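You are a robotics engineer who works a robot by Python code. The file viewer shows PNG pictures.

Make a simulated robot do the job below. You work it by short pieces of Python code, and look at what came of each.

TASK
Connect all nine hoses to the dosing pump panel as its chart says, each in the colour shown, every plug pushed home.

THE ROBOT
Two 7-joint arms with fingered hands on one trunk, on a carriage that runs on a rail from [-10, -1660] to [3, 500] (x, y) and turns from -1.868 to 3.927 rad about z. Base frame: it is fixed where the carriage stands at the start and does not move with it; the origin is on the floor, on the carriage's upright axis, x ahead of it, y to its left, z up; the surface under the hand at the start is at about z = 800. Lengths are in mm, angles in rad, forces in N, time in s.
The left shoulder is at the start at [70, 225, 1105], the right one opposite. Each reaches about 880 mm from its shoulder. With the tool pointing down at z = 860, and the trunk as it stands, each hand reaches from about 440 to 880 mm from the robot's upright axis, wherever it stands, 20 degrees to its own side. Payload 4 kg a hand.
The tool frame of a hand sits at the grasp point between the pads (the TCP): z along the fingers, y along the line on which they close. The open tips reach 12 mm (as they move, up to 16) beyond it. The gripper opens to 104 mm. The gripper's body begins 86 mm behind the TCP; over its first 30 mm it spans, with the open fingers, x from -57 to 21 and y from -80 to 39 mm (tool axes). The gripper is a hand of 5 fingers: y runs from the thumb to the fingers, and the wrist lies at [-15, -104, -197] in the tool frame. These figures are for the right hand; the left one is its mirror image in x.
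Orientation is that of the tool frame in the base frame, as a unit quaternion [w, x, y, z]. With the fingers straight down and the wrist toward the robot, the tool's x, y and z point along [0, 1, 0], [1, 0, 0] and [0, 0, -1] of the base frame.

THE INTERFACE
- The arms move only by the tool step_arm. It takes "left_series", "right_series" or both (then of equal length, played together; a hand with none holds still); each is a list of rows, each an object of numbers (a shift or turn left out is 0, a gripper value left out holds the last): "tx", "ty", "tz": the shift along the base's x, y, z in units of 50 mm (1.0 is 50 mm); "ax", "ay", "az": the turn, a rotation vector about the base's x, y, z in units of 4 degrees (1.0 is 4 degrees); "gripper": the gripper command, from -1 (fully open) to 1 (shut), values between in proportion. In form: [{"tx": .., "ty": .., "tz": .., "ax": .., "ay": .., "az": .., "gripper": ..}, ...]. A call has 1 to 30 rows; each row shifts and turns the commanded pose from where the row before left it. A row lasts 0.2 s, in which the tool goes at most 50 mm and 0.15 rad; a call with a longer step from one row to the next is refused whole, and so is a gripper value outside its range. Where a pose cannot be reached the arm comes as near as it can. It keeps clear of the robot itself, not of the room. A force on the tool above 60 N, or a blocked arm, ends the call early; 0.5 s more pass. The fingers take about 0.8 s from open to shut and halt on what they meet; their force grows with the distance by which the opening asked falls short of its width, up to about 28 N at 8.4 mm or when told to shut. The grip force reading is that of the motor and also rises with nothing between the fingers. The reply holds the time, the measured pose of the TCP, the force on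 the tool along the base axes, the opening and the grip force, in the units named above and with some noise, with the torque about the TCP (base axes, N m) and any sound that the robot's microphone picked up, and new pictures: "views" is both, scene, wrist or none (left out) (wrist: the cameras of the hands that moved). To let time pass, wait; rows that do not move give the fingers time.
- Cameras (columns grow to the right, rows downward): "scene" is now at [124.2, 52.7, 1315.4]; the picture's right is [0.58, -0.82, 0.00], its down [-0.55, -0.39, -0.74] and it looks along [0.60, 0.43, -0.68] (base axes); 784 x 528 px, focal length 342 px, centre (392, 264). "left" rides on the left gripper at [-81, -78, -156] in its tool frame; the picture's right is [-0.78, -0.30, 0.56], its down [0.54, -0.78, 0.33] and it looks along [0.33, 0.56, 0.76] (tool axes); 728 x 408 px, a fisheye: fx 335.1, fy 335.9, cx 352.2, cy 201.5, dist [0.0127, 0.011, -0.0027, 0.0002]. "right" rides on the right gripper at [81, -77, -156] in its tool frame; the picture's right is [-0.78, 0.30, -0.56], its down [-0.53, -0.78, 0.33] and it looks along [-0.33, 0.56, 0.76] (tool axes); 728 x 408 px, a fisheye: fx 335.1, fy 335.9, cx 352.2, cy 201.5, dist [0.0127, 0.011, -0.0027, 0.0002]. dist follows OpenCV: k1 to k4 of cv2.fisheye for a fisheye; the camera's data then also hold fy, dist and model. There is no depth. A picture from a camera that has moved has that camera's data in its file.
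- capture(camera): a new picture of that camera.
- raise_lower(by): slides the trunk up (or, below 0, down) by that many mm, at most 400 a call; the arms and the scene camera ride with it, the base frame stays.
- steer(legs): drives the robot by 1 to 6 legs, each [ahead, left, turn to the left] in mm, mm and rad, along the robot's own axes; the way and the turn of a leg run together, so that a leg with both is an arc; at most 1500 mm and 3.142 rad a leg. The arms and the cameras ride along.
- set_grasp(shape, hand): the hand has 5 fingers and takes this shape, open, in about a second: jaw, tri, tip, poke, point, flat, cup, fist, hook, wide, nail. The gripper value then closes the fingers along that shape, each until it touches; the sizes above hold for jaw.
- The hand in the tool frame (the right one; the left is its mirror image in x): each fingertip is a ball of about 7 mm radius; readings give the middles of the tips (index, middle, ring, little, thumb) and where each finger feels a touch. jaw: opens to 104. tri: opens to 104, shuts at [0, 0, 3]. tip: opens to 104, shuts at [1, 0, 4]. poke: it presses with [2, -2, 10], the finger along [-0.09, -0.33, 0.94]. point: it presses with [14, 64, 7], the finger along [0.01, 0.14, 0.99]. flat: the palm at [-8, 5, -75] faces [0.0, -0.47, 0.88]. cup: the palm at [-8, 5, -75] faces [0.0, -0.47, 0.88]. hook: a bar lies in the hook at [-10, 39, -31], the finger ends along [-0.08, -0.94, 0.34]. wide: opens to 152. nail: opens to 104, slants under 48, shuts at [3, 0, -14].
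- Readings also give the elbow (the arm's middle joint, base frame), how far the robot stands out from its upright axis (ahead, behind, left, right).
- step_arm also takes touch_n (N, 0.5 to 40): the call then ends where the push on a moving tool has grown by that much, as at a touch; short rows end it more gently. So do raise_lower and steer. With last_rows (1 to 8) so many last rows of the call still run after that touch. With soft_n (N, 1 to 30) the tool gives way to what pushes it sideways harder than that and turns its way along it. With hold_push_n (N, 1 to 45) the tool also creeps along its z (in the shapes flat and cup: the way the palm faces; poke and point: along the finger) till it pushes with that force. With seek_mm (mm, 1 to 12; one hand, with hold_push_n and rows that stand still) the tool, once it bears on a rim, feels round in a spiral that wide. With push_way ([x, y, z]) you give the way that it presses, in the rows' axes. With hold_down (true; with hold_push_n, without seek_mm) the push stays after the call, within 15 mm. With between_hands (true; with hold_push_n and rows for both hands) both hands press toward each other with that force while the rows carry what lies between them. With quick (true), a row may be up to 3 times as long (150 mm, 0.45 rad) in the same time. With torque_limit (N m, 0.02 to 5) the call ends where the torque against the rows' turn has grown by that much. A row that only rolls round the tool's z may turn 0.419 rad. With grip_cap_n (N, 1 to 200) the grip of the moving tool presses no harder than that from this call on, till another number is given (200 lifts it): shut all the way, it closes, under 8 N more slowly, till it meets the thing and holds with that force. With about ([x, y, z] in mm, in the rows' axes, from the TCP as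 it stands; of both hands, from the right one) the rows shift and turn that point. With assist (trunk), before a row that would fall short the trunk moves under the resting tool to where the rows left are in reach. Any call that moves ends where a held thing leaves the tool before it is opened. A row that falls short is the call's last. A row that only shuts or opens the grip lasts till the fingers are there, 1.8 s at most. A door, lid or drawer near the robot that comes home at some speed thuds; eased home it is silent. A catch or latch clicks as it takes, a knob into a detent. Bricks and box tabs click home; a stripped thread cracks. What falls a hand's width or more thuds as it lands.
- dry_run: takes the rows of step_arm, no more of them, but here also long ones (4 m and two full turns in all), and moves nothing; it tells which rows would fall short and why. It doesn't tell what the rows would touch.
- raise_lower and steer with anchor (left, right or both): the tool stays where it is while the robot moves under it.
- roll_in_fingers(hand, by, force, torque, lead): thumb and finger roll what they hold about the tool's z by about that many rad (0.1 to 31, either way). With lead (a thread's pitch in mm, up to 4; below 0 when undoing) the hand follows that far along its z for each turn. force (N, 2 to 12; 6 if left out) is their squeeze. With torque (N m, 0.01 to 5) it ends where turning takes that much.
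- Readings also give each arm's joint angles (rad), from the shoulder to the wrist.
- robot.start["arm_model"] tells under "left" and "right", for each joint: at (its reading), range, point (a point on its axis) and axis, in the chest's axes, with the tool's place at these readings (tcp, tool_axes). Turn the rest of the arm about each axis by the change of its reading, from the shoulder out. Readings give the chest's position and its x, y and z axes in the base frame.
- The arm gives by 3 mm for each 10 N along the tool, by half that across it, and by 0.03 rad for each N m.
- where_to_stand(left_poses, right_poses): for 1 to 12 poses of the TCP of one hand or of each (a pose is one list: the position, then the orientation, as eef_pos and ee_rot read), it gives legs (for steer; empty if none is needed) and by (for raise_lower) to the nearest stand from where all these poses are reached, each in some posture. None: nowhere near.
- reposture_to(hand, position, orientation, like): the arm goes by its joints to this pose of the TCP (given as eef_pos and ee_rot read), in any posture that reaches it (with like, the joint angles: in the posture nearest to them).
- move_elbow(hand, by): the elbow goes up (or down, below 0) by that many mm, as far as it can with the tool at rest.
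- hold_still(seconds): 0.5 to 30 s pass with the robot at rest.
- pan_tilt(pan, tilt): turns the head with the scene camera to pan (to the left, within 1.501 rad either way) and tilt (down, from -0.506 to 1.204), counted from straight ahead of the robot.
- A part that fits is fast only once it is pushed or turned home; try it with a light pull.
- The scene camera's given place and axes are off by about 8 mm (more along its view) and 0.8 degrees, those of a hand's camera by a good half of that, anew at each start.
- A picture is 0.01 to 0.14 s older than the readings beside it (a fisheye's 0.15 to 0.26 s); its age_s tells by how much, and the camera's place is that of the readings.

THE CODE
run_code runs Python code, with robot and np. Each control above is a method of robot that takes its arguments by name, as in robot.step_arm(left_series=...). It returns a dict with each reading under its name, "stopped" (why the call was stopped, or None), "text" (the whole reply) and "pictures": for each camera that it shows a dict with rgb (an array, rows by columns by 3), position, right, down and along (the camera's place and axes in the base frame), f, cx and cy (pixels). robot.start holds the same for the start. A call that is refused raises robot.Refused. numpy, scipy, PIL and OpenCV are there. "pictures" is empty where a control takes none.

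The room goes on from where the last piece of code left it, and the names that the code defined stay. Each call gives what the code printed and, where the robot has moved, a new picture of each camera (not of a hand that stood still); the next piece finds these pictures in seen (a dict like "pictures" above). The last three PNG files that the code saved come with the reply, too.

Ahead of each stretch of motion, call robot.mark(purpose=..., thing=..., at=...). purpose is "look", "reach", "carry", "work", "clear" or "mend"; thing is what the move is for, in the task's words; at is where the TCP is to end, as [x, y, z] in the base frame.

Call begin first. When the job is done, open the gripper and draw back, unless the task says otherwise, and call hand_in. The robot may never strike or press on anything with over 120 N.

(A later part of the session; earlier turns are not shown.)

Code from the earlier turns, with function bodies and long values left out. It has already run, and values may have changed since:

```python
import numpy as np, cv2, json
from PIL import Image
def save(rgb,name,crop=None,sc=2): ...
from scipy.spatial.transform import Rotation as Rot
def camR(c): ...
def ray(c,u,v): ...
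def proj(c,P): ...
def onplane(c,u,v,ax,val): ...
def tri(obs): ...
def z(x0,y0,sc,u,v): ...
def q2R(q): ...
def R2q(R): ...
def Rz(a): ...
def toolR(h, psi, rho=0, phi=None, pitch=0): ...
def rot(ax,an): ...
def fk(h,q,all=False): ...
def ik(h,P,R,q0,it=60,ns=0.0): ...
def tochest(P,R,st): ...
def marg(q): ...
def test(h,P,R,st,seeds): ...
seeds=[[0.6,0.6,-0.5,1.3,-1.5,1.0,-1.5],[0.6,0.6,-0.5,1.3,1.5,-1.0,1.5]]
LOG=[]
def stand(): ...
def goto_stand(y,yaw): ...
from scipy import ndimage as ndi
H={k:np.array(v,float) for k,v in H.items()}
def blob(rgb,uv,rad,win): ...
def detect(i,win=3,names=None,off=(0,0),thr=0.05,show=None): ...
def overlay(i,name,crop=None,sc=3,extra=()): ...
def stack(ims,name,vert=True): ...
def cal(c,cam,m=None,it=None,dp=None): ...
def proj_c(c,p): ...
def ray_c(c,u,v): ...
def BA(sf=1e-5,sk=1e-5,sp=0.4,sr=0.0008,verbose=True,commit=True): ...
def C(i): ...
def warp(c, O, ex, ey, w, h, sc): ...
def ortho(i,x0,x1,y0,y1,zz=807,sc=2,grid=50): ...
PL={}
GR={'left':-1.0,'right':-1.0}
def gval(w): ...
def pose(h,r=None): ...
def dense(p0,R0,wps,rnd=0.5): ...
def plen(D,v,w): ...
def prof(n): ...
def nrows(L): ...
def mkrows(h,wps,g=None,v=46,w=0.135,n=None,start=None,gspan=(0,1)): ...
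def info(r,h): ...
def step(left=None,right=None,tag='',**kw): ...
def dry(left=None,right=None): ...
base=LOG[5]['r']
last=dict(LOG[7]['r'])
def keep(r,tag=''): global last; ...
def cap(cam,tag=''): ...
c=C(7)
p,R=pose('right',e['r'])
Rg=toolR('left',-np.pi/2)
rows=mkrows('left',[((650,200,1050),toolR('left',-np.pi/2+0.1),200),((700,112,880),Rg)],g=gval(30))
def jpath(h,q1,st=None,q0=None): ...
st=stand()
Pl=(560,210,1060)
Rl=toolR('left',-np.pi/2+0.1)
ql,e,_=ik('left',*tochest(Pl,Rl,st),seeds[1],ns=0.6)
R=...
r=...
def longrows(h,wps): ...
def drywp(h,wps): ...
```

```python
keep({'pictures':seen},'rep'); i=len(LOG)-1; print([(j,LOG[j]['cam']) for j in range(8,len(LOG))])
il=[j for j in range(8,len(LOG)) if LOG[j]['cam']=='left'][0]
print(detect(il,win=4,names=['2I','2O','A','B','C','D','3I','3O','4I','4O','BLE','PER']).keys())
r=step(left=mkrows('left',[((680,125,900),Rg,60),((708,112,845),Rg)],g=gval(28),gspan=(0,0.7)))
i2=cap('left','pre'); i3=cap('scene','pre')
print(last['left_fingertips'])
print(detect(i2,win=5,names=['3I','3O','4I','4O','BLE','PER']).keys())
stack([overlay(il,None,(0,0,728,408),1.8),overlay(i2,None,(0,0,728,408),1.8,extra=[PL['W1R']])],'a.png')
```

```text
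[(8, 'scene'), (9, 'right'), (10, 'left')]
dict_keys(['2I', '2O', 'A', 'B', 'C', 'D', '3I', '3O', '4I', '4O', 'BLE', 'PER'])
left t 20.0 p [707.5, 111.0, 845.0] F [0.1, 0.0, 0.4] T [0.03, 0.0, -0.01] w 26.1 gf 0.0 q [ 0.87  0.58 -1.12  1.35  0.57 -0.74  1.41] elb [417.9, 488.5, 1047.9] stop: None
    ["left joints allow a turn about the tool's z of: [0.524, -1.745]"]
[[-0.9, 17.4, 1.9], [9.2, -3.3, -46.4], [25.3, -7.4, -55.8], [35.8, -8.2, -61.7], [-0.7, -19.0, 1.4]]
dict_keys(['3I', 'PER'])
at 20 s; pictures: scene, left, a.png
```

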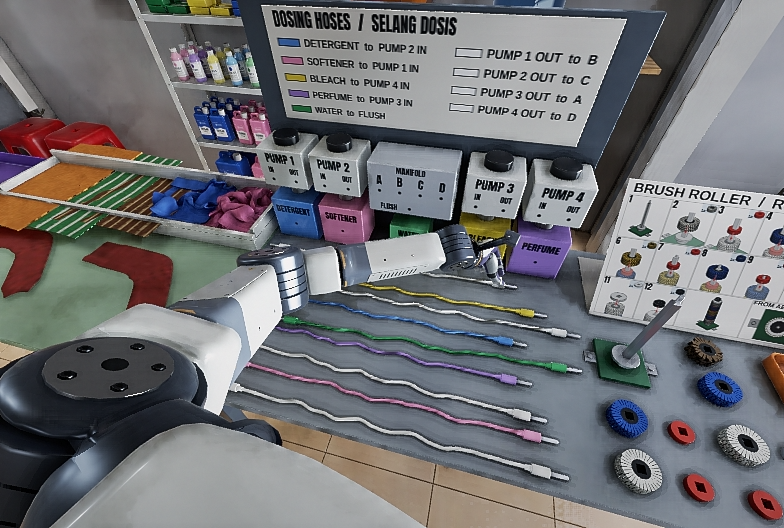

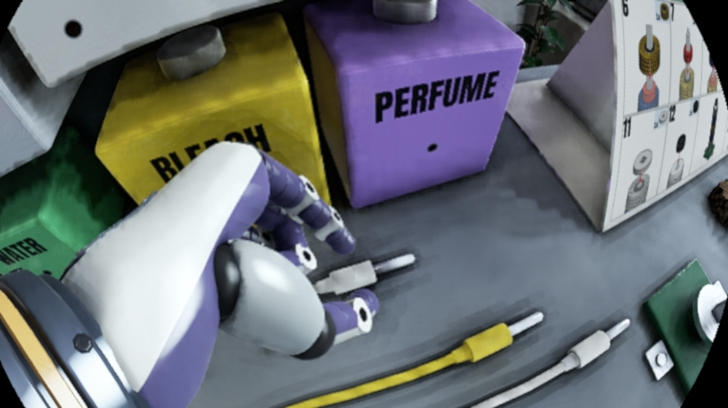

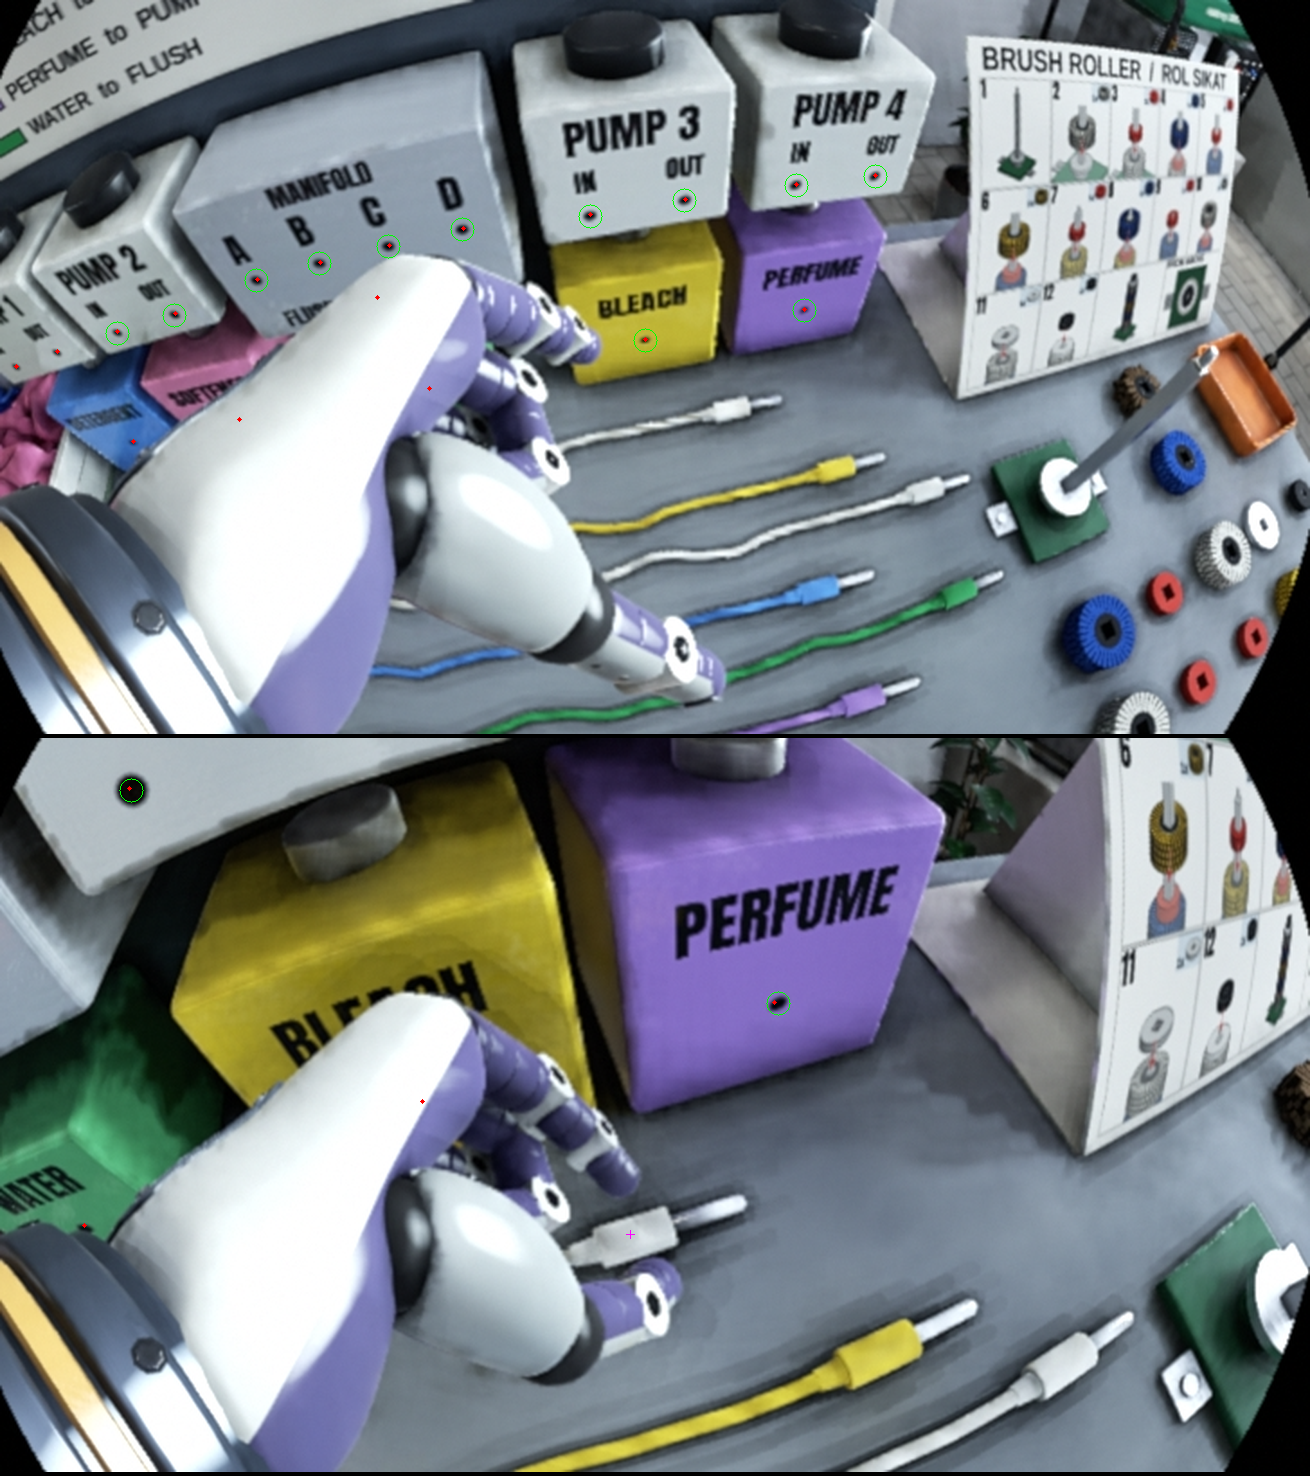

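```python
rs=BA()
print({k:H[k] for k in('4O','PER','D','BLE')})
c=C(i2);p,R=pose('left',LOG[i2]['r'])
for k,uv in {'PIP':(311,189),'PIPout':(314,181),'DIP':(337,216),'tip':(345,243),'MCPback':(255,146)}.items():
    o,d=ray(c,*uv); o=R.T@(o-p); d=R.T@d; print(k,[o+d*(x-o[0])/d[0] for x in(-1,-6,-11)])
stack([ortho(i2,690,745,50,150,808,8,10),ortho(i2,595,670,-70,90,808,8,10)],'a.png')
stack([ortho(il,690,745,50,150,808,8,10),ortho(il,595,670,-70,90,808,8,10)],'b.png')
```

```text
cost 37.8 n 290
scene [  0.    -0.19 -14.44] [1.38 1.12 0.96] [-0.16 -0.36  0.43] [-0. -0.]
left [ 0.06 -1.36  6.36] [1.23 1.24 1.24] [ 0.22  0.62 -0.16] [-0.  0.]
right [ 3.44  0.24 -2.62] [1.44 1.65 1.53] [ 0.47  0.18 -0.27] [-0.  0.]
{0: 0.08, 1: 0.12, 2: 0.07, 3: 0.06, 4: 0.07, 5: 0.05, 6: 0.1, 7: 0.13, 10: 0.06, 11: 0.09}
{'4O': array([769.06,   1.53, 985.96]), 'PER': array([768.91,  31.49, 849.94]), 'D': array([770.7 , 275.02, 994.49]), 'BLE': array([769.68, 166.92, 849.57])}
PIP [array([ -1.  ,  48.75, -14.45]), array([ -6.  ,  40.98, -23.02]), array([-11.  ,  33.22, -31.6 ])]
PIPout [array([-1.  , 58.46, -8.04]), array([ -6.  ,  50.09, -17.01]), array([-11.  ,  41.71, -25.99])]
DIP [array([-1.  , 36.72,  6.46]), array([-6.  , 29.72, -3.43]), array([-11.  ,  22.71, -13.32])]
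tip [array([-1.  , 16.38,  4.83]), array([-6.  , 10.66, -4.96]), array([-11.  ,   4.94, -14.75])]
MCPback [array([ -1.  ,  57.76, -58.03]), array([ -6.  ,  49.43, -63.85]), array([-11.  ,  41.1 , -69.67])]
at 20 s; pictures: a.png, b.png
```

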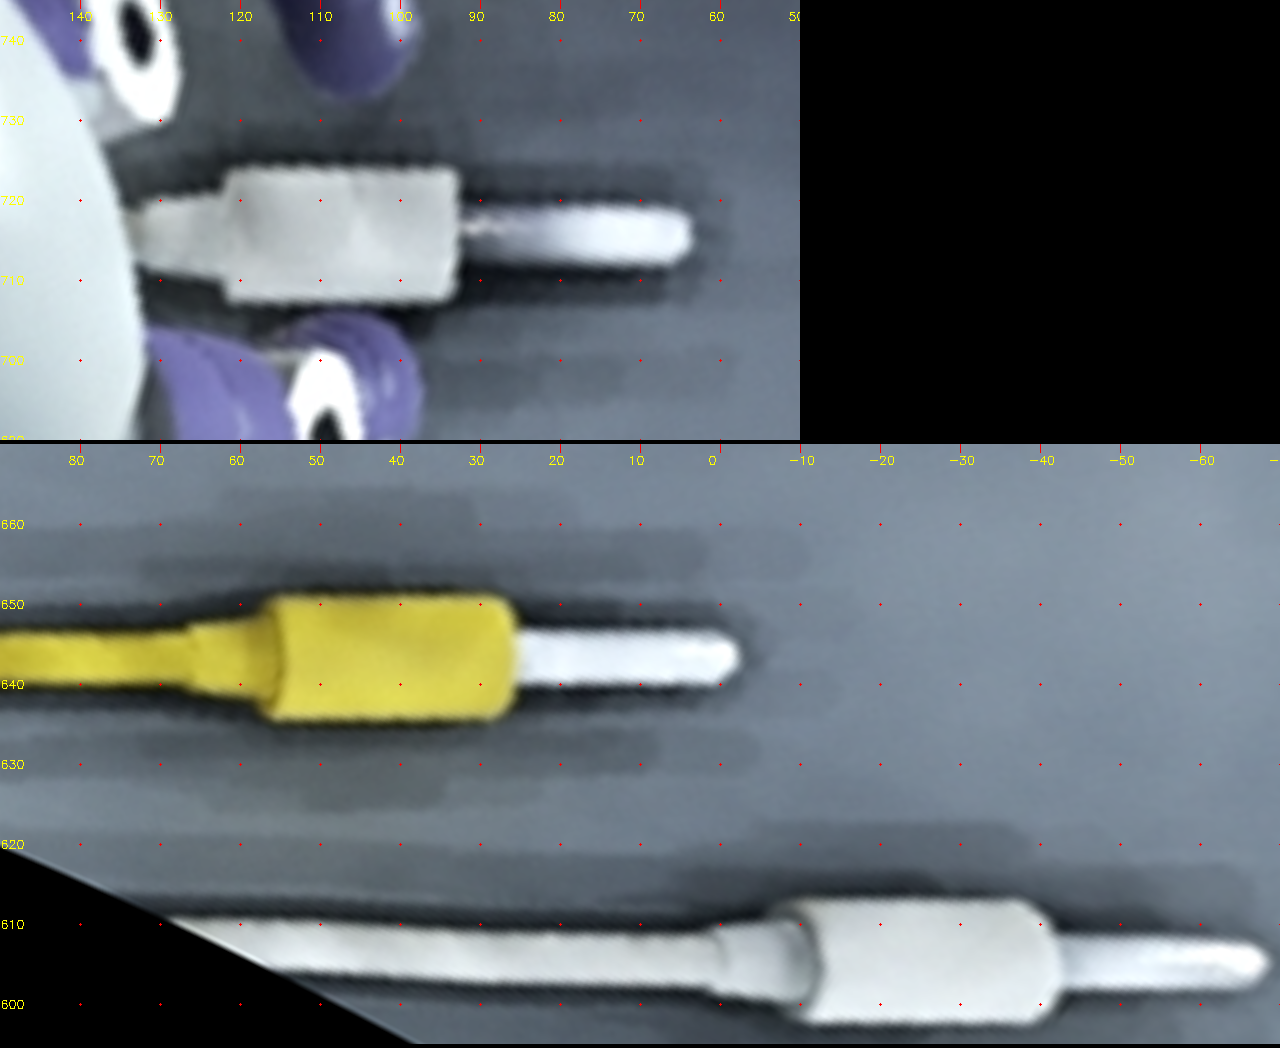

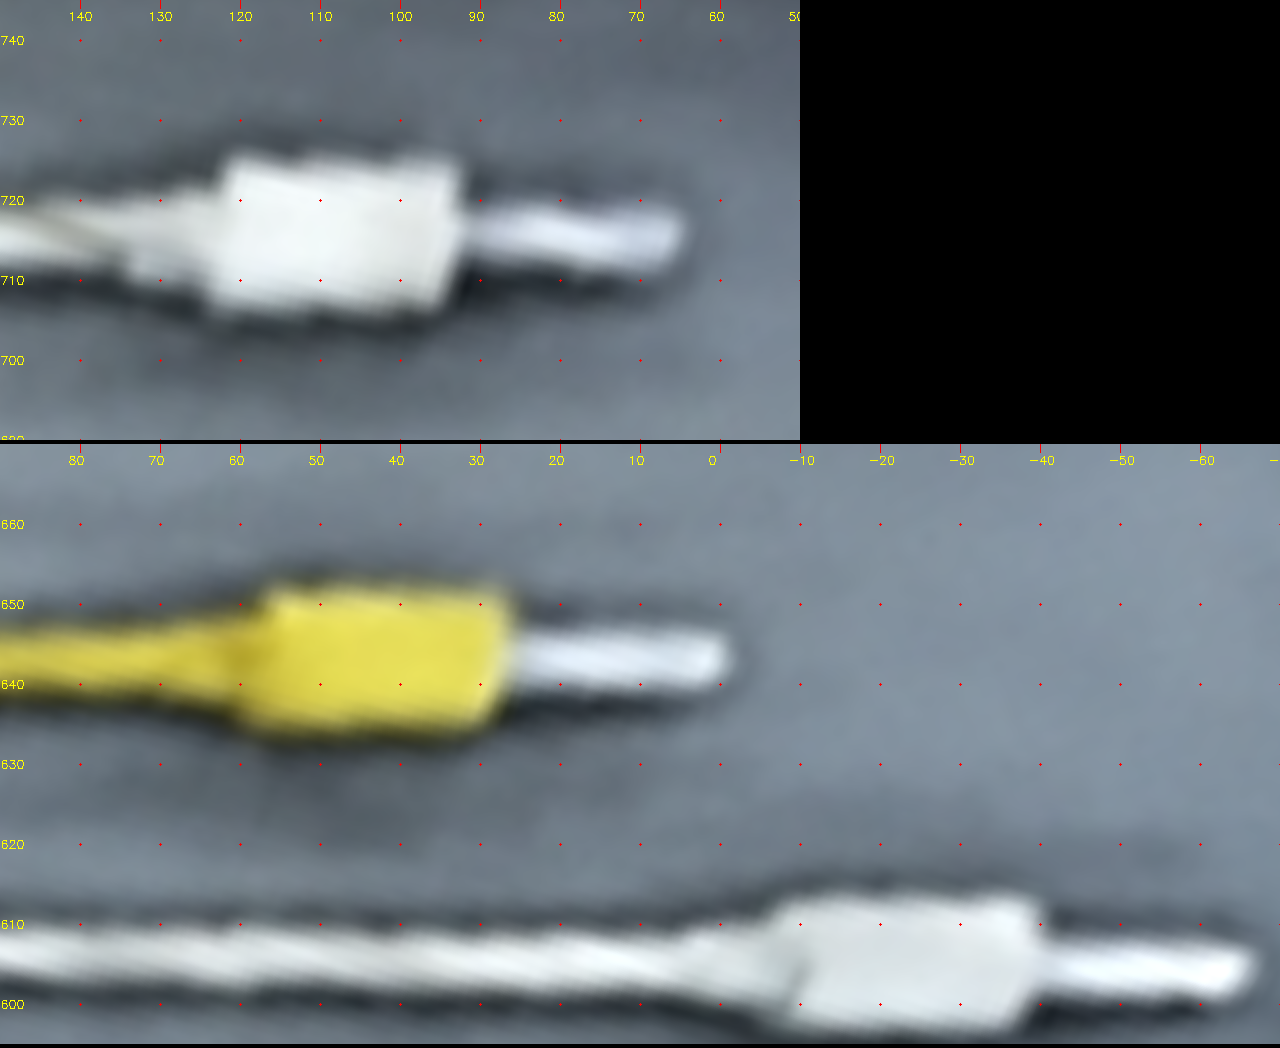

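```python
from scipy.optimize import minimize
RB,RP,TIP=7.4,3.2,44.0
ZP=808.5
def contour(P,a,o,parts='bfpt'):
    v=o-P; sv=v@a; v=v-sv*a; v/=np.linalg.norm(v); n=np.cross(a,v); X=[];N=[];W=[]
    for sg in(1,-1):
        if 'b' in parts:
            for s_ in np.linspace(-11,11,7): X.append(P+a*s_+sg*RB*n);N.append(sg*n);W.append(1)
        if 'B' in parts:
            for s_ in (8,10,12): X.append(P+a*s_+sg*RB*n);N.append(sg*n);W.append(1)
        if 'p' in parts:
            for s_ in np.linspace(20,39,8): X.append(P+a*s_+sg*RP*n);N.append(sg*n);W.append(1)
        if 'f' in parts:
            for an in(0.62,0.8,1.0): X.append(P+a*14+RB*(sg*n*np.sin(an)+v*np.cos(an)*(1 if sv<14 else -1)));N.append(a);W.append(1.5)
        if 'b' in parts:
            X.append(P-a*14+RB*(sg*n*0.88+v*0.47*(1 if sv>-14 else -1)));N.append(-a);W.append(1.5)
    if 't' in parts:
        cc=P+a*(TIP-RP); d=o-cc; d/=np.linalg.norm(d); e=a-(a@d)*d; e/=np.linalg.norm(e); n2=np.cross(d,e)
        for an in(-0.8,-0.4,0,0.4,0.8): m=e*np.cos(an)+n2*np.sin(an); X.append(cc+RP*m);N.append(m);W.append(1.5)
    return np.array(X),np.array(N),np.array(W,float)
_G={}
def grads(c,sig):
    key=(id(c['rgb']),sig)
    if key not in _G:
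        if len(_G)>12: _G.clear()
        im=np.asarray(c['rgb'],np.float32); _G[key]=[[ndi.spline_filter(ndi.gaussian_filter(im[...,k],sig,order=o)) for k in range(3)] for o in((0,1),(1,0))]
    return _G[key]
def escore(c,P,a,sig,parts):
    X,N,W=contour(P,a,c['position'],parts); uv=proj(c,X); nn=proj(c,X+0.5*N)-uv; nn/=np.linalg.norm(nn,axis=1,keepdims=True)
    G=grads(c,sig); smp=lambda im:ndi.map_coordinates(im,[uv[:,1],uv[:,0]],order=3,prefilter=False,mode='nearest')
    g=np.array([smp(G[0][k])*nn[:,0]+smp(G[1][k])*nn[:,1] for k in range(3)]); m=np.sqrt((g**2).mean(0))*sig
    m=m*np.where(g.mean(0)<0,1,0.6)
    return (W*np.sqrt(m+1)).sum()/W.sum()
def adir(psi,pit=0): return np.array([np.cos(psi)*np.cos(pit),np.sin(psi)*np.cos(pit),np.sin(pit)])
def nm(f,x0,stp):
    x0=np.array(x0,float); r=minimize(f,x0,method='Nelder-Mead',options=dict(initial_simplex=np.vstack([x0,x0+np.diag(stp)]),xatol=0.02,fatol=1e-4)); return r.x,r.fun
def fitplug(ii,P0,psi0,fitz=False,parts='bfpt',rng=3):
    cs=[C(i) for i in ii]; P0=np.array(P0,float); z0=P0[2] if len(P0)>2 else ZP
    def f(x,sig): return -sum(escore(c,np.array([x[0],x[1],x[3] if fitz else z0]),adir(np.radians(x[2])),sig,parts) for c in cs)/len(cs)
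    ex=[z0] if fitz else []
    cand=sorted([(f([P0[0]+dx,P0[1]+dy,np.degrees(psi0)+da]+ex,1.2),dx,dy,da) for dx in np.arange(-rng,rng+.1,1.5) for dy in np.arange(-rng,rng+.1,1.5) for da in(-2*rng,-rng,0,rng,2*rng)])[:3]
    best=min([nm(lambda x:f(x,0.8),[P0[0]+dx,P0[1]+dy,np.degrees(psi0)+da]+ex,[1,1,1.5]+[1]*len(ex)) for _,dx,dy,da in cand],key=lambda t:t[1])
    x=best[0]; return np.array([x[0],x[1],x[3] if fitz else z0]),np.radians(x[2]),-best[1]
def showplug(i,P,a,half=60,sc=None,parts='bfpt',extra=()):
    c=C(i); uv=proj(c,P+a*10); hw=int(half*340/np.linalg.norm(P-c['position'])); sc=sc or max(1,int(round(300/hw)))
    x0,y0=int(uv[0]-hw),int(uv[1]-hw*0.7); im=Image.fromarray(np.asarray(c['rgb']).astype(np.uint8)).crop((x0,y0,x0+2*hw,y0+int(1.4*hw))); im=np.array(im.resize((im.width*sc,im.height*sc),Image.BICUBIC))
    f=lambda p:(int(round((p[0]-x0+.5)*sc-.5)),int(round((p[1]-y0+.5)*sc-.5)))
    for p in proj(c,contour(P,a,c['position'],parts)[0]): cv2.circle(im,f(p),1,(255,0,0),-1)
    for E in extra: cv2.drawMarker(im,f(proj(c,np.array(E,float))),(0,255,0),cv2.MARKER_CROSS,9,1)
    return im
for n in('W1R','YER','W2R'):
    print(n,fitplug([i2,il,5],[PL[n][0]-2,PL[n][1],808.5],-np.pi/2,fitz=True))
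P,psi,sc_=fitplug([i2],PL['W1R'][:2],-np.pi/2); print(P,np.degrees(psi),sc_)
Image.fromarray(showplug(i2,P,adir(psi))).save('a.png')
T=P-adir(psi)*3; T[2]=816; T[0]+=0.7
Rg=toolR('left',psi)
r=step(left=mkrows('left',[(T+[0,0,12],Rg,8),(T,Rg)],v=16))
r=step(left=[dict(tz=-0.03)]*8,touch_n=2.5)
print(last['left_fingertips'])
```

```text
W1R (array([715.67, 107.93, 807.61]), np.float64(-1.5686296750824307), np.float64(6.318393586046352))
YER (array([643.22,  42.7 , 808.1 ]), np.float64(-1.5703369411161332), np.float64(6.070450059944925))
W2R (array([605.28, -22.68, 807.89]), np.float64(-1.5796643669075343), np.float64(6.434401504980735))
[715.31 107.77 808.5 ] -89.92906359052955 6.420451416642716
left t 21.1 p [716.4, 111.2, 815.2] F [-0.3, -0.4, -0.2] T [0.0, 0.02, 0.0] w 26.7 gf 0.2 q [ 0.85  0.54 -1.12  1.24  0.56 -0.66  1.4 ] elb [415.9, 479.3, 1036.0] stop: None
    ["left joints allow a turn about the tool's z of: [0.524, -1.571]"]
left t 22.5 p [715.4, 112.7, 812.0] F [0.2, -0.7, 0.6] T [0.0, 0.01, 0.0] w 26.9 gf 0.0 q [ 0.84  0.54 -1.11  1.23  0.55 -0.65  1.39] elb [414.9, 478.1, 1035.3] stop: stopped in row 4 (left hand): the force on the tool changed by as much as was asked; the commanded pose now lies on the row's line, as far along as the tool got
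    ["left joints allow a turn about the tool's z of: [0.524, -1.571]", "stopped in row 4 (left hand): the force on the tool changed by as much as was asked; the commanded pose now lies on the row's line, as far along as the tool got"]
[[0.5, 19.4, 4.1], [9.2, -3.3, -46.4], [24.9, -6.9, -55.1], [35.6, -7.7, -60.7], [-0.4, -22.3, 3.0]]
at 23 s; pictures: scene, left, a.png
```

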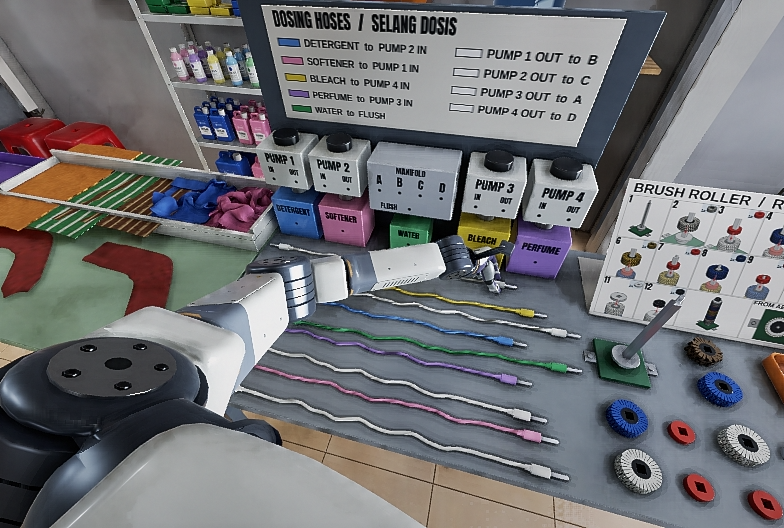

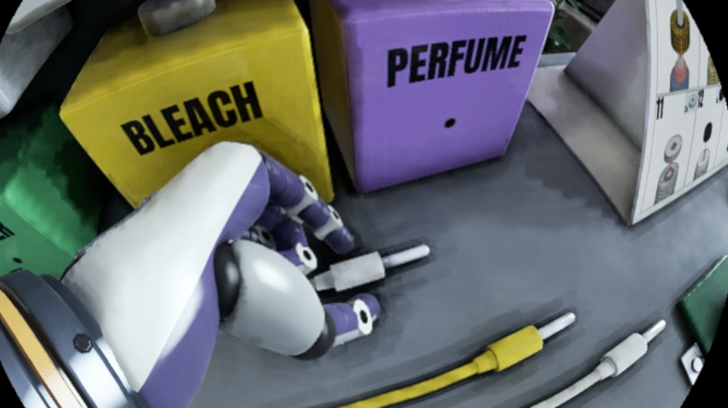

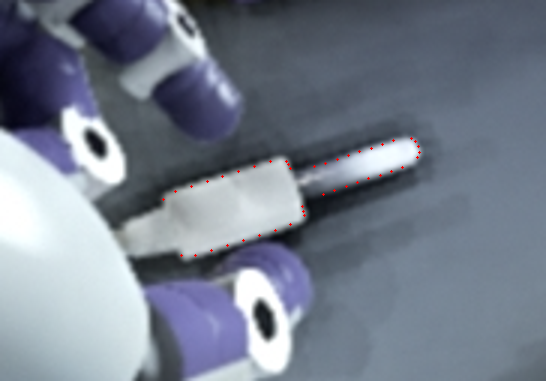

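```python
i0=cap('left','open')
P,psi,sc_=fitplug([i0],P[:2],psi); print(P,np.degrees(psi),sc_); ZP=807.9
r=step(left=[dict(gripper=1.0)])
print(last['left_fingertips'])
i1=cap('left','shut')
P1,psi1,sc_=fitplug([i1],P[:2],psi,parts='Bfpt'); print(P1,np.degrees(psi1),sc_)
p,R=pose('left'); print('in tool',R.T@(P1-p),R.T@adir(psi1))
stack([showplug(i0,P,adir(psi)),showplug(i1,P1,adir(psi1))],'a.png',False)
```

```text
[714.39 109.56 808.5 ] -90.12504162377178 6.475809326364204
left t 24.0 p [715.4, 112.6, 812.1] F [-0.1, -1.0, 1.8] T [0.03, -0.04, 0.0] w 8.6 gf 13.2 q [ 0.84  0.54 -1.11  1.23  0.55 -0.65  1.4 ] elb [414.9, 478.1, 1035.3] stop: None
    ['left_mean force: [0.06, 0.04, 0.86]', 'left_touch: [[-0.6, 6.6, 3.3], -, -, -, [0.2, -8.1, 4.2]]', 'right_mean force: [-0.03, -0.28, -0.13]', "left joints allow a turn about the tool's z of: [0.524, -1.571]"]
[[-0.8, 9.5, 3.9], [9.4, -2.9, -52.1], [24.2, -7.2, -60.4], [36.4, -7.7, -66.1], [0.6, -13.0, 3.0]]
[712.82 109.42 807.9 ] -91.97081574102788 6.3226892741080425
in tool [-0.46 -2.61  5.23] [-0.85 -0.04  0.53]
at 24 s; pictures: scene, left, a.png
```

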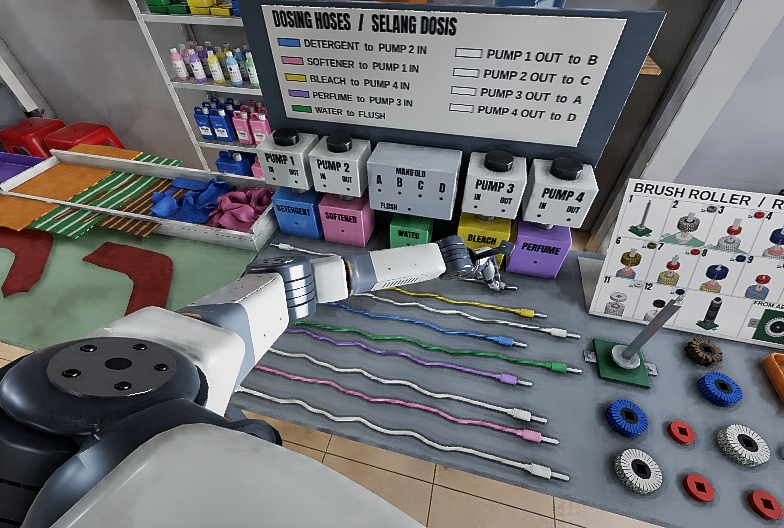

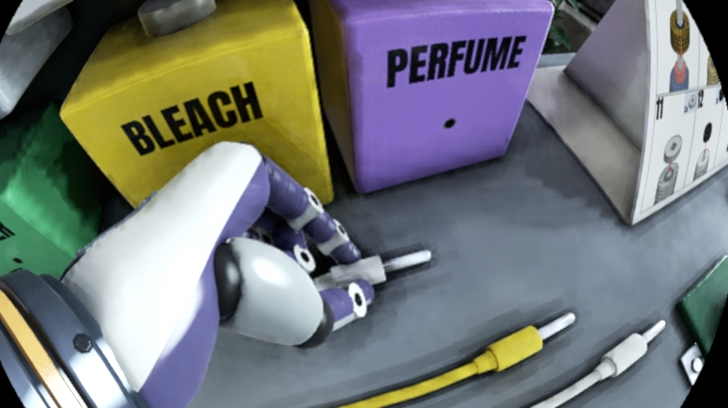

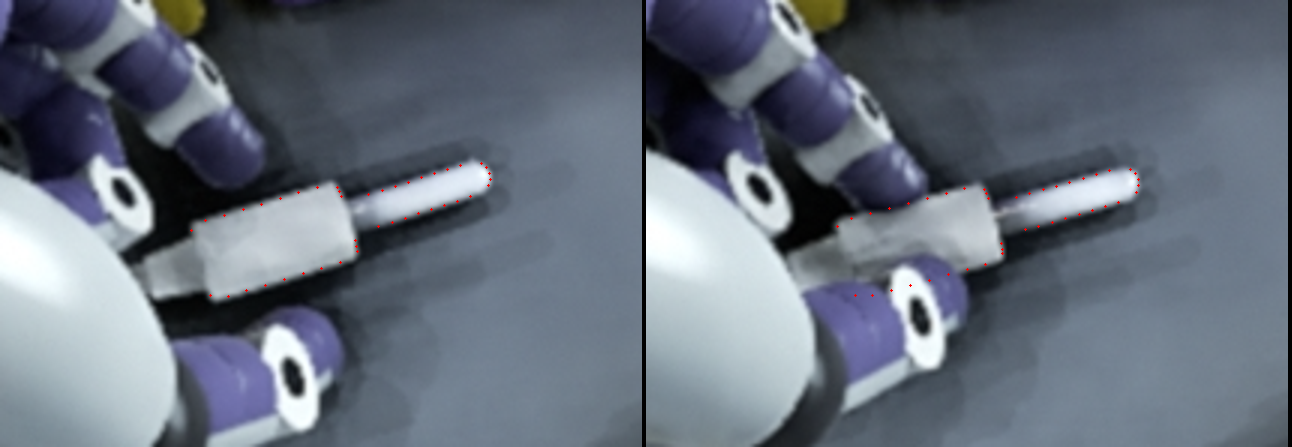

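```python
for i in (i2,i0,i1):
    b=blob(C(i)['rgb'],proj(C(i),H['PER']),4,6); print(i,proj(C(i),H['PER'])-b[:2], onplane(C(i),*b[:2],0,H['PER'][0])-H['PER'])
NRM=adir(-0.006)
def align(a,b):
    v=np.cross(a,b); s_=np.linalg.norm(v); return Rot.from_rotvec(v/max(s_,1e-12)*np.arctan2(s_,a@b)).as_matrix()
def inspose(h,port,gap,rho,Pt,at,off=(0,0,0)):
    R=toolR(h,-0.006,rho); R=align(R@at,NRM)@R
    return H[port]+off-NRM*(TIP+gap)-R@Pt,R
p,R=pose('left'); Pt=R.T@(P1-p); at=R.T@adir(psi1)
T,Ri=inspose('left','4O',15,0.6,Pt,at); print(T)
robot.mark(purpose="carry",thing="white hose plug to PUMP 4 OUT",at=[float(x) for x in inspose('left','4O',-30,0.6,Pt,at)[0]])
rows=mkrows('left',[(p+[-8,0,35],R,30),(T+[-35,10,-12],Ri,40),(T,Ri)],v=35,w=0.125)
print(len(rows),dry(left=rows)['text'].split('\n')[0])
r=step(left=rows); print(last['left_fingertips'])
j=cap('left','preins'); js=cap('scene','preins')
p,R=pose('left')
stack([showplug(j,p+R@Pt,R@at,70,extra=[H['4O']]),showplug(js,p+R@Pt,R@at,70,extra=[H['4O']])],'a.png',False)
```

```text
11 [-0.71  0.22] [ 0.   -0.54  0.03]
13 [ 1.06 -1.43] [ 0.    0.56 -1.02]
14 [ 0.9 -1.5] [ 0.    0.43 -1.11]
[706.82   6.32 988.02]
17 every row is in reach
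left t 27.9 p [691.6, 9.8, 984.6] F [0.5, 0.3, 0.2] T [0.01, 0.01, 0.02] w 0.0 gf 8.7 q [ 1.08 -0.04 -0.76  1.07  0.24 -1.8   2.86] elb [420.1, 275.8, 1079.7] stop: stopped in row 17 (left hand): the held thing left the tool; the commanded pose is now the measured one
    ["left joints allow a turn about the tool's z of: [6.283, -0.698]", 'heard: thud', 'stopped in row 17 (left hand): the held thing left the tool; the commanded pose is now the measured one']
[[-2.0, 5.1, 4.2], [8.0, -4.4, -47.8], [24.9, -7.1, -55.5], [36.1, -8.3, -61.9], [-0.1, -7.6, 2.5]]
at 28 s; pictures: scene, left, a.png
```

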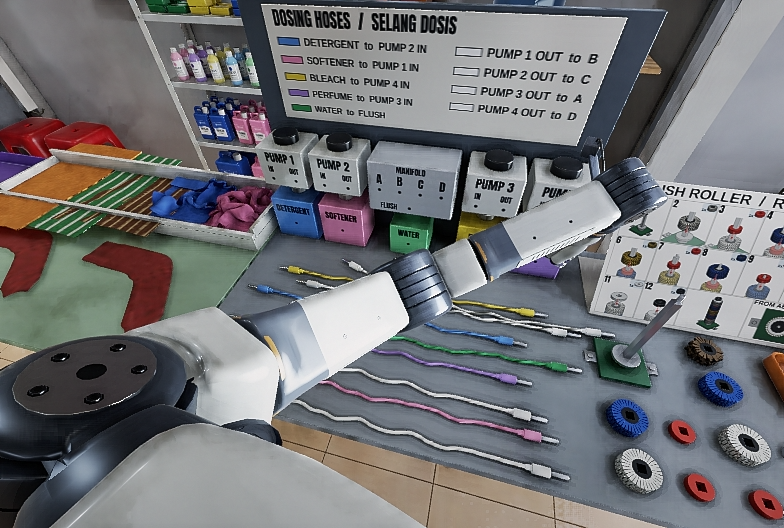

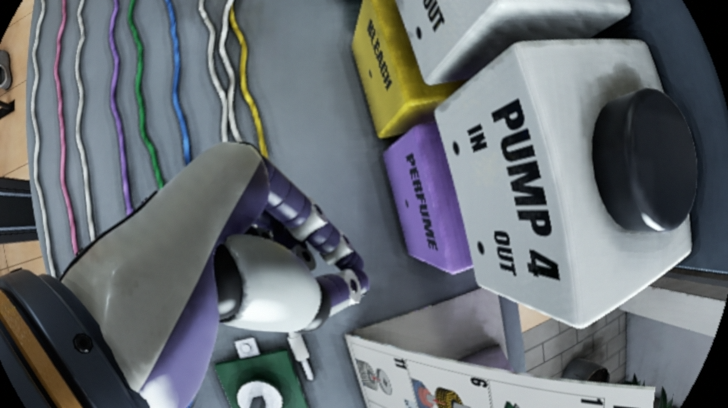

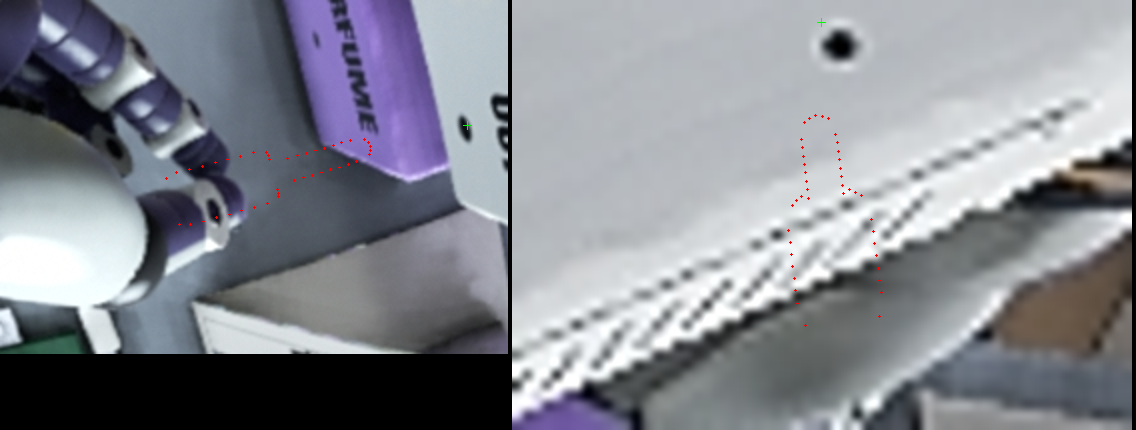

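```python
print(r['text'])
jr=cap('right','drop')
print(detect(j,win=5,names=['3O','4I','4O','BLE','PER']).keys())
stack([ortho(jr,480,780,-160,560,807,2),ortho(js,480,780,-160,760,807,1.6)],'a.png')
a_=np.array(Image.fromarray(np.asarray(LOG[j]['c']['rgb']).astype(np.uint8)).crop((260,190,400,340)).resize((700,750),Image.BICUBIC))
b_=np.array(Image.fromarray(np.asarray(LOG[i1]['c']['rgb']).astype(np.uint8)).crop((280,190,420,340)).resize((700,750),Image.BICUBIC))
stack([a_,b_],'b.png',False)
```

```text
time: 27.9
left_eef_pos: [691.6, 9.8, 984.6]
left_ee_rot: [0.257, -0.091, 0.92, -0.282]
left_ft_force: [0.5, 0.3, 0.2]
left_wrist_torque: [0.01, 0.01, 0.02]
left_gripper_width: 0.0
left_finger_force: 8.7
left_shape: tip
left_fingertips: [[-2.0, 5.1, 4.2], [8.0, -4.4, -47.8], [24.9, -7.1, -55.5], [36.1, -8.3, -61.9], [-0.1, -7.6, 2.5]]
left_joint angles: [1.077, -0.042, -0.756, 1.07, 0.241, -1.805, 2.862]
left_elbow: [420.1, 275.8, 1079.7]
right_eef_pos: [518.3, 87.0, 1450.6]
right_ee_rot: [0.0, 0.82, 0.572, -0.001]
right_ft_force: [0.1, -0.4, -0.1]
right_wrist_torque: [-0.01, -0.01, 0.01]
right_gripper_width: 104.0
right_finger_force: 0.1
right_shape: tip
right_fingertips: [[1.0, 58.3, 2.2], [-8.7, -2.6, -47.6], [-24.8, -7.4, -54.7], [-37.3, -8.8, -61.2], [0.5, -59.7, 2.1]]
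right_joint angles: [2.321, -0.023, -1.325, 0.902, -1.641, 1.827, -2.211]
right_elbow: [230.9, -74.8, 1462.6]
left joints allow a turn about the tool's z of: [6.283, -0.698]
trunk travel left (down, up): [-723.0, 217.0]
robot x, y, heading: [0.0, 217.8, -0.352]
stands out: [831.0, 288.0, 514.0, 2018.0]
chest position: [-0.2, 218.9, 1227.5]
chest axes: [[0.9387, -0.3446, 0.0003], [0.3446, 0.9387, -0.0004], [-0.0002, 0.0005, 1.0]]
head pan, tilt: [0.599, 0.799]
heard: thud
stopped in row 17 (left hand): the held thing left the tool; the commanded pose is now the measured one
dict_keys(['3O', '4I', '4O', 'BLE', 'PER'])
at 28 s; pictures: a.png, b.png
```

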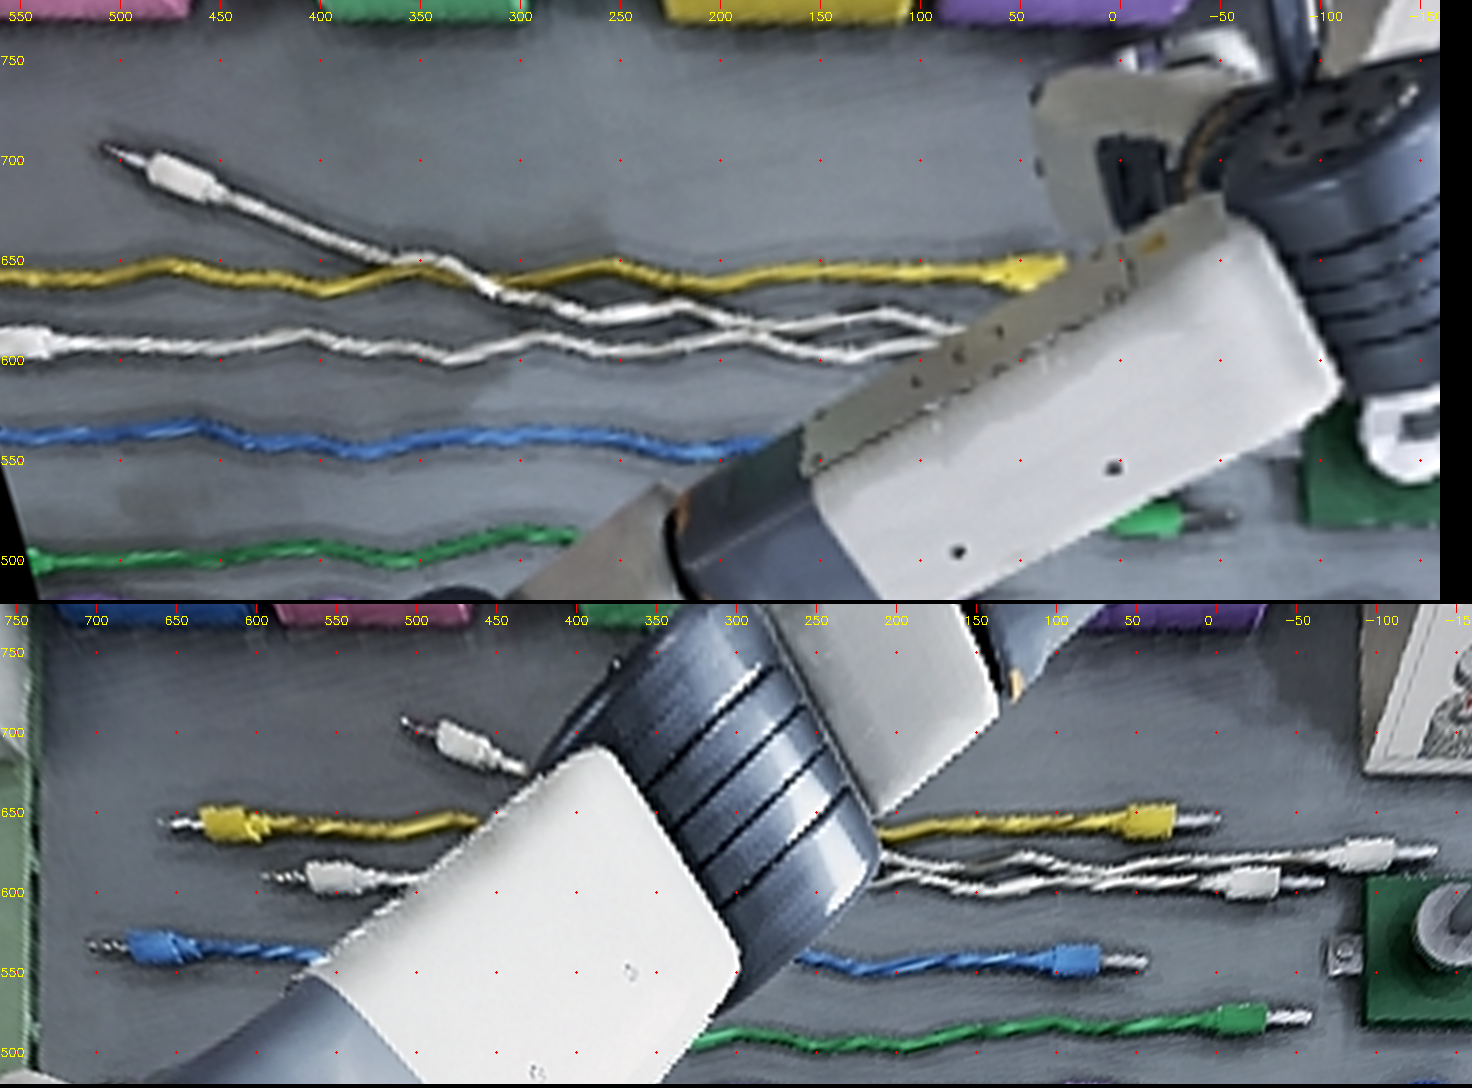

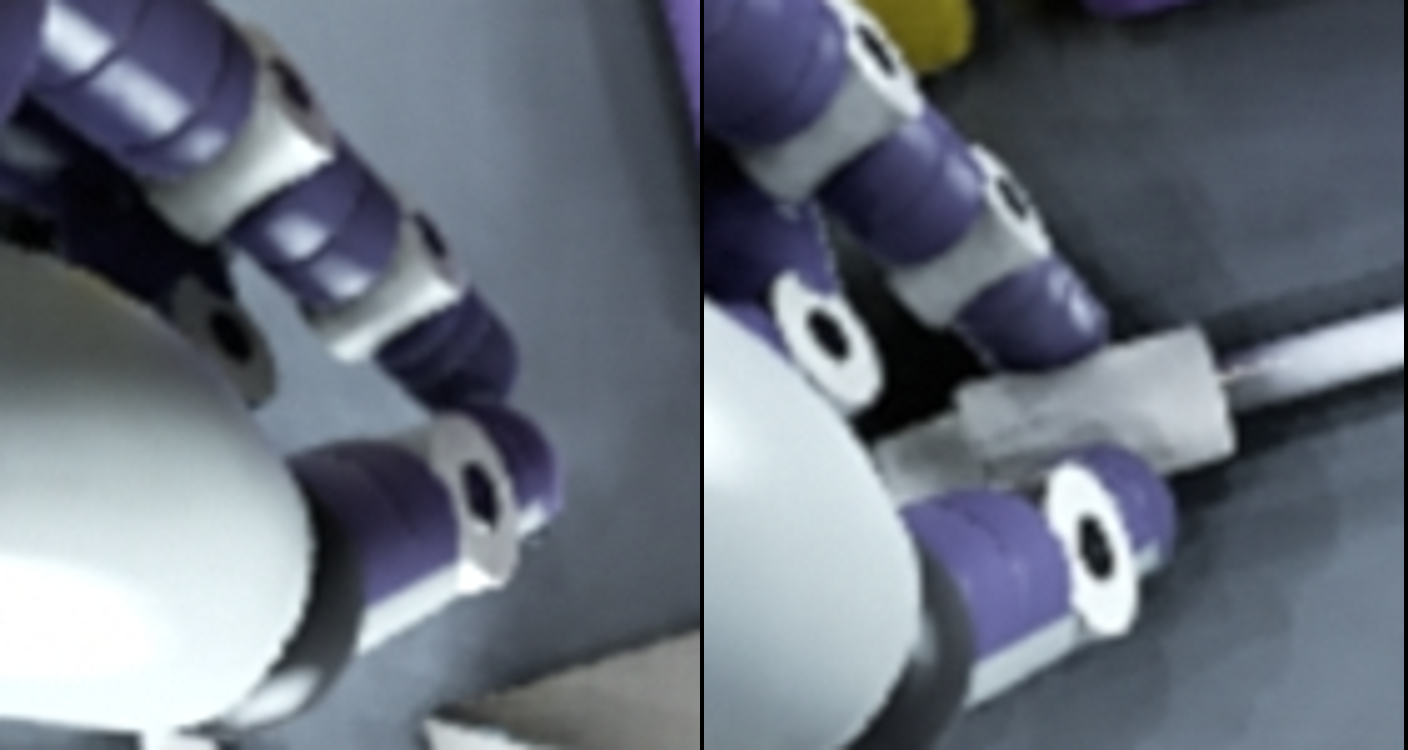

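```python
robot.mark(purpose="mend",thing="dropped white hose",at=[498,271,1030])
GR['left']=1.0
rows=mkrows('left',[((620,60,1020),toolR('left',-0.5,0.35),80),((498,271,1030),toolR('left',-np.pi/2+0.1))],g=gval(28))
print(len(rows),dry(left=rows)['text'].split('\n')[0])
step(left=rows)
robot.mark(purpose="mend",thing="left plug of the first white hose",at=[690,470,812])
goto_stand(430,0.35)
keep(robot.pan_tilt(pan=-0.5,tilt=0.8),'R0'); iR0=len(LOG)-1
print(len(detect(iR0,win=3)))
st=stand()
Pr=(560,420,1060); Rr=toolR('right',np.pi/2-0.2)
qr,e,_=ik('right',*tochest(Pr,Rr,st),seeds[1],ns=0.6); print(st,qr,e); jpath('right',qr)
print(last['left_eef_pos'],last['left_elbow'])
```

```text
14 every row is in reach
left t 31.6 p [498.3, 271.2, 1027.4] F [-0.2, -0.7, 0.2] T [0.03, -0.01, 0.0] w 28.4 gf 0.0 q [ 0.58  1.32 -0.69  2.51  0.69 -1.2   1.81] elb [316.2, 689.9, 1153.4] stop: None
    ["left joints allow a turn about the tool's z of: [0.873, -1.396]"]
stand [1.7, 429.7, 0.348] [2.6, 426.5, 1228.4] None
17
(429.5, 0.348, 1227.8) [ 1.01  1.09 -0.96  2.31  0.73 -1.38  1.85] 0.00044739715055680903
   [ 482.  662. 1450.] wrist [ 389.  612. 1647.] elbow [ 364.  351. 1463.]
   [ 457.  736. 1430.] wrist [ 445.  585. 1595.] elbow [ 413.  318. 1420.]
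   [ 436.  758. 1463.] wrist [ 488.  553. 1536.] elbow [ 449.  281. 1370.]
   [ 468.  733. 1505.] wrist [ 516.  517. 1473.] elbow [ 471.  241. 1317.]
   [ 544.  682. 1500.] wrist [ 528.  477. 1411.] elbow [ 478.  197. 1264.]
   [ 618.  625. 1429.] wrist [ 524.  437. 1351.] elbow [ 470.  151. 1217.]
   [ 652.  566. 1311.] wrist [ 506.  397. 1298.] elbow [ 450.  104. 1180.]
   [ 631.  502. 1178.] wrist [ 476.  359. 1254.] elbow [ 421.   59. 1155.]
   [ 560.  420. 1060.] wrist [ 434.  326. 1219.] elbow [ 385.   18. 1145.]
[350.0, 789.3, 1028.1] [-57.9, 992.6, 1154.3]
at 36 s; pictures: scene, right, left
```

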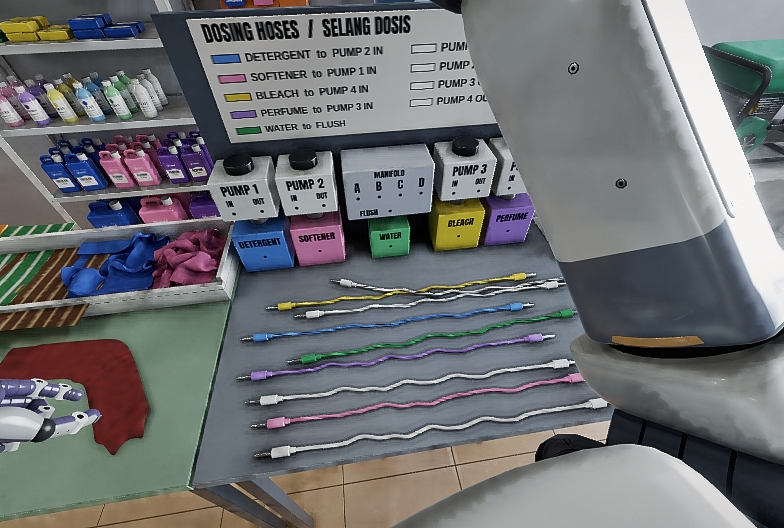

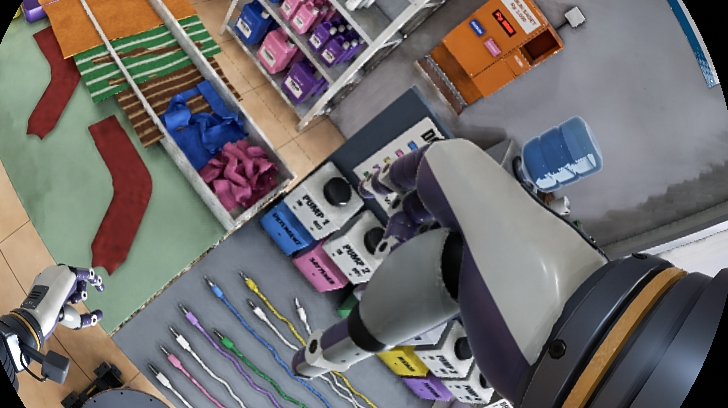

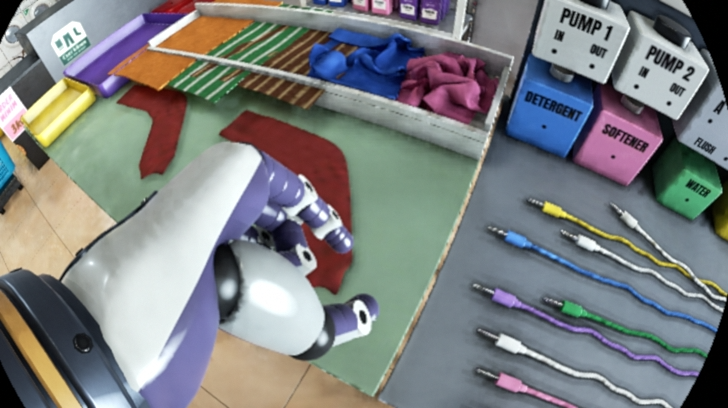

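```python
keep({'pictures':seen},'R0b')
for i in range(len(LOG)-3,len(LOG)):
    if LOG[i]['cam']=='left': print(detect(i,win=4,names=['1I','1O','2I','2O','DET','SOF','WAT']).keys())
    if LOG[i]['cam']=='right': print(detect(i,win=3,names=['1I','1O','2I','DET','SOF']).keys())
Pw,psw,sc_=fitplug([iR0],(691,471),np.radians(68),rng=4.5); print(Pw,np.degrees(psw),sc_)
r=keep(robot.reposture_to(hand='right',position=list(map(float,Pr)),orientation=[float(x) for x in R2q(Rr)],like=[float(x) for x in qr])); info(r,'right')
ir=cap('right','rep')
print(detect(ir,win=4,names=['1I','1O','2I','2O','A','B','C','DET','SOF']).keys())
rs=BA(); print({k:v for k,v in rs.items() if np.abs(v).max()>0.8})
Pw,psw,sc_=fitplug([iR0,ir],Pw,psw,fitz=True); print(Pw,np.degrees(psw),sc_)
stack([showplug(iR0,Pw,adir(psw)),showplug(ir,Pw,adir(psw))],'a.png',False)
```

```text
dict_keys(['1I', '1O', '2I', 'DET', 'SOF'])
dict_keys(['1I', '1O', '2I', '2O', 'DET', 'SOF', 'WAT'])
[691.75 470.11 807.9 ] 68.1344837278362 5.064650901389569
right t 40.9 p [559.0, 421.0, 1059.6] F [0.8, -0.5, 0.9] T [0.02, 0.01, 0.0] w 104.0 gf 0.0 q [ 0.97  1.07 -0.92  2.32  0.73 -1.41  1.83] elb [388.1, 18.6, 1139.7] stop: None
dict_keys(['1I', '1O', '2I', '2O', 'A', 'B', 'C', 'DET', 'SOF'])
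cost 67.4 n 376
scene [  1.17   1.07 -13.37] [0.91 0.93 0.71] [-0.13 -0.34  0.42] [-0. -0.]
left [ 1.49 -1.12  7.79] [0.5  0.5  0.88] [ 0.3   0.61 -0.16] [0. 0.]
right [ 2.41  1.68 -0.7 ] [0.81 0.91 1.04] [ 0.55  0.27 -0.25] [-0.  0.]
{0: 0.09, 1: 0.14, 2: 0.08, 3: 0.07, 4: 0.08, 5: 0.06, 6: 0.12, 7: 0.14, 10: 0.07, 11: 0.09, 15: 0.07, 19: 0.06, 21: 0.11, 22: 0.07, 23: 0.09}
{}
[691.91 467.14 805.48] 67.42058682385974 4.732898873277182
at 41 s; pictures: scene, right, a.png
```

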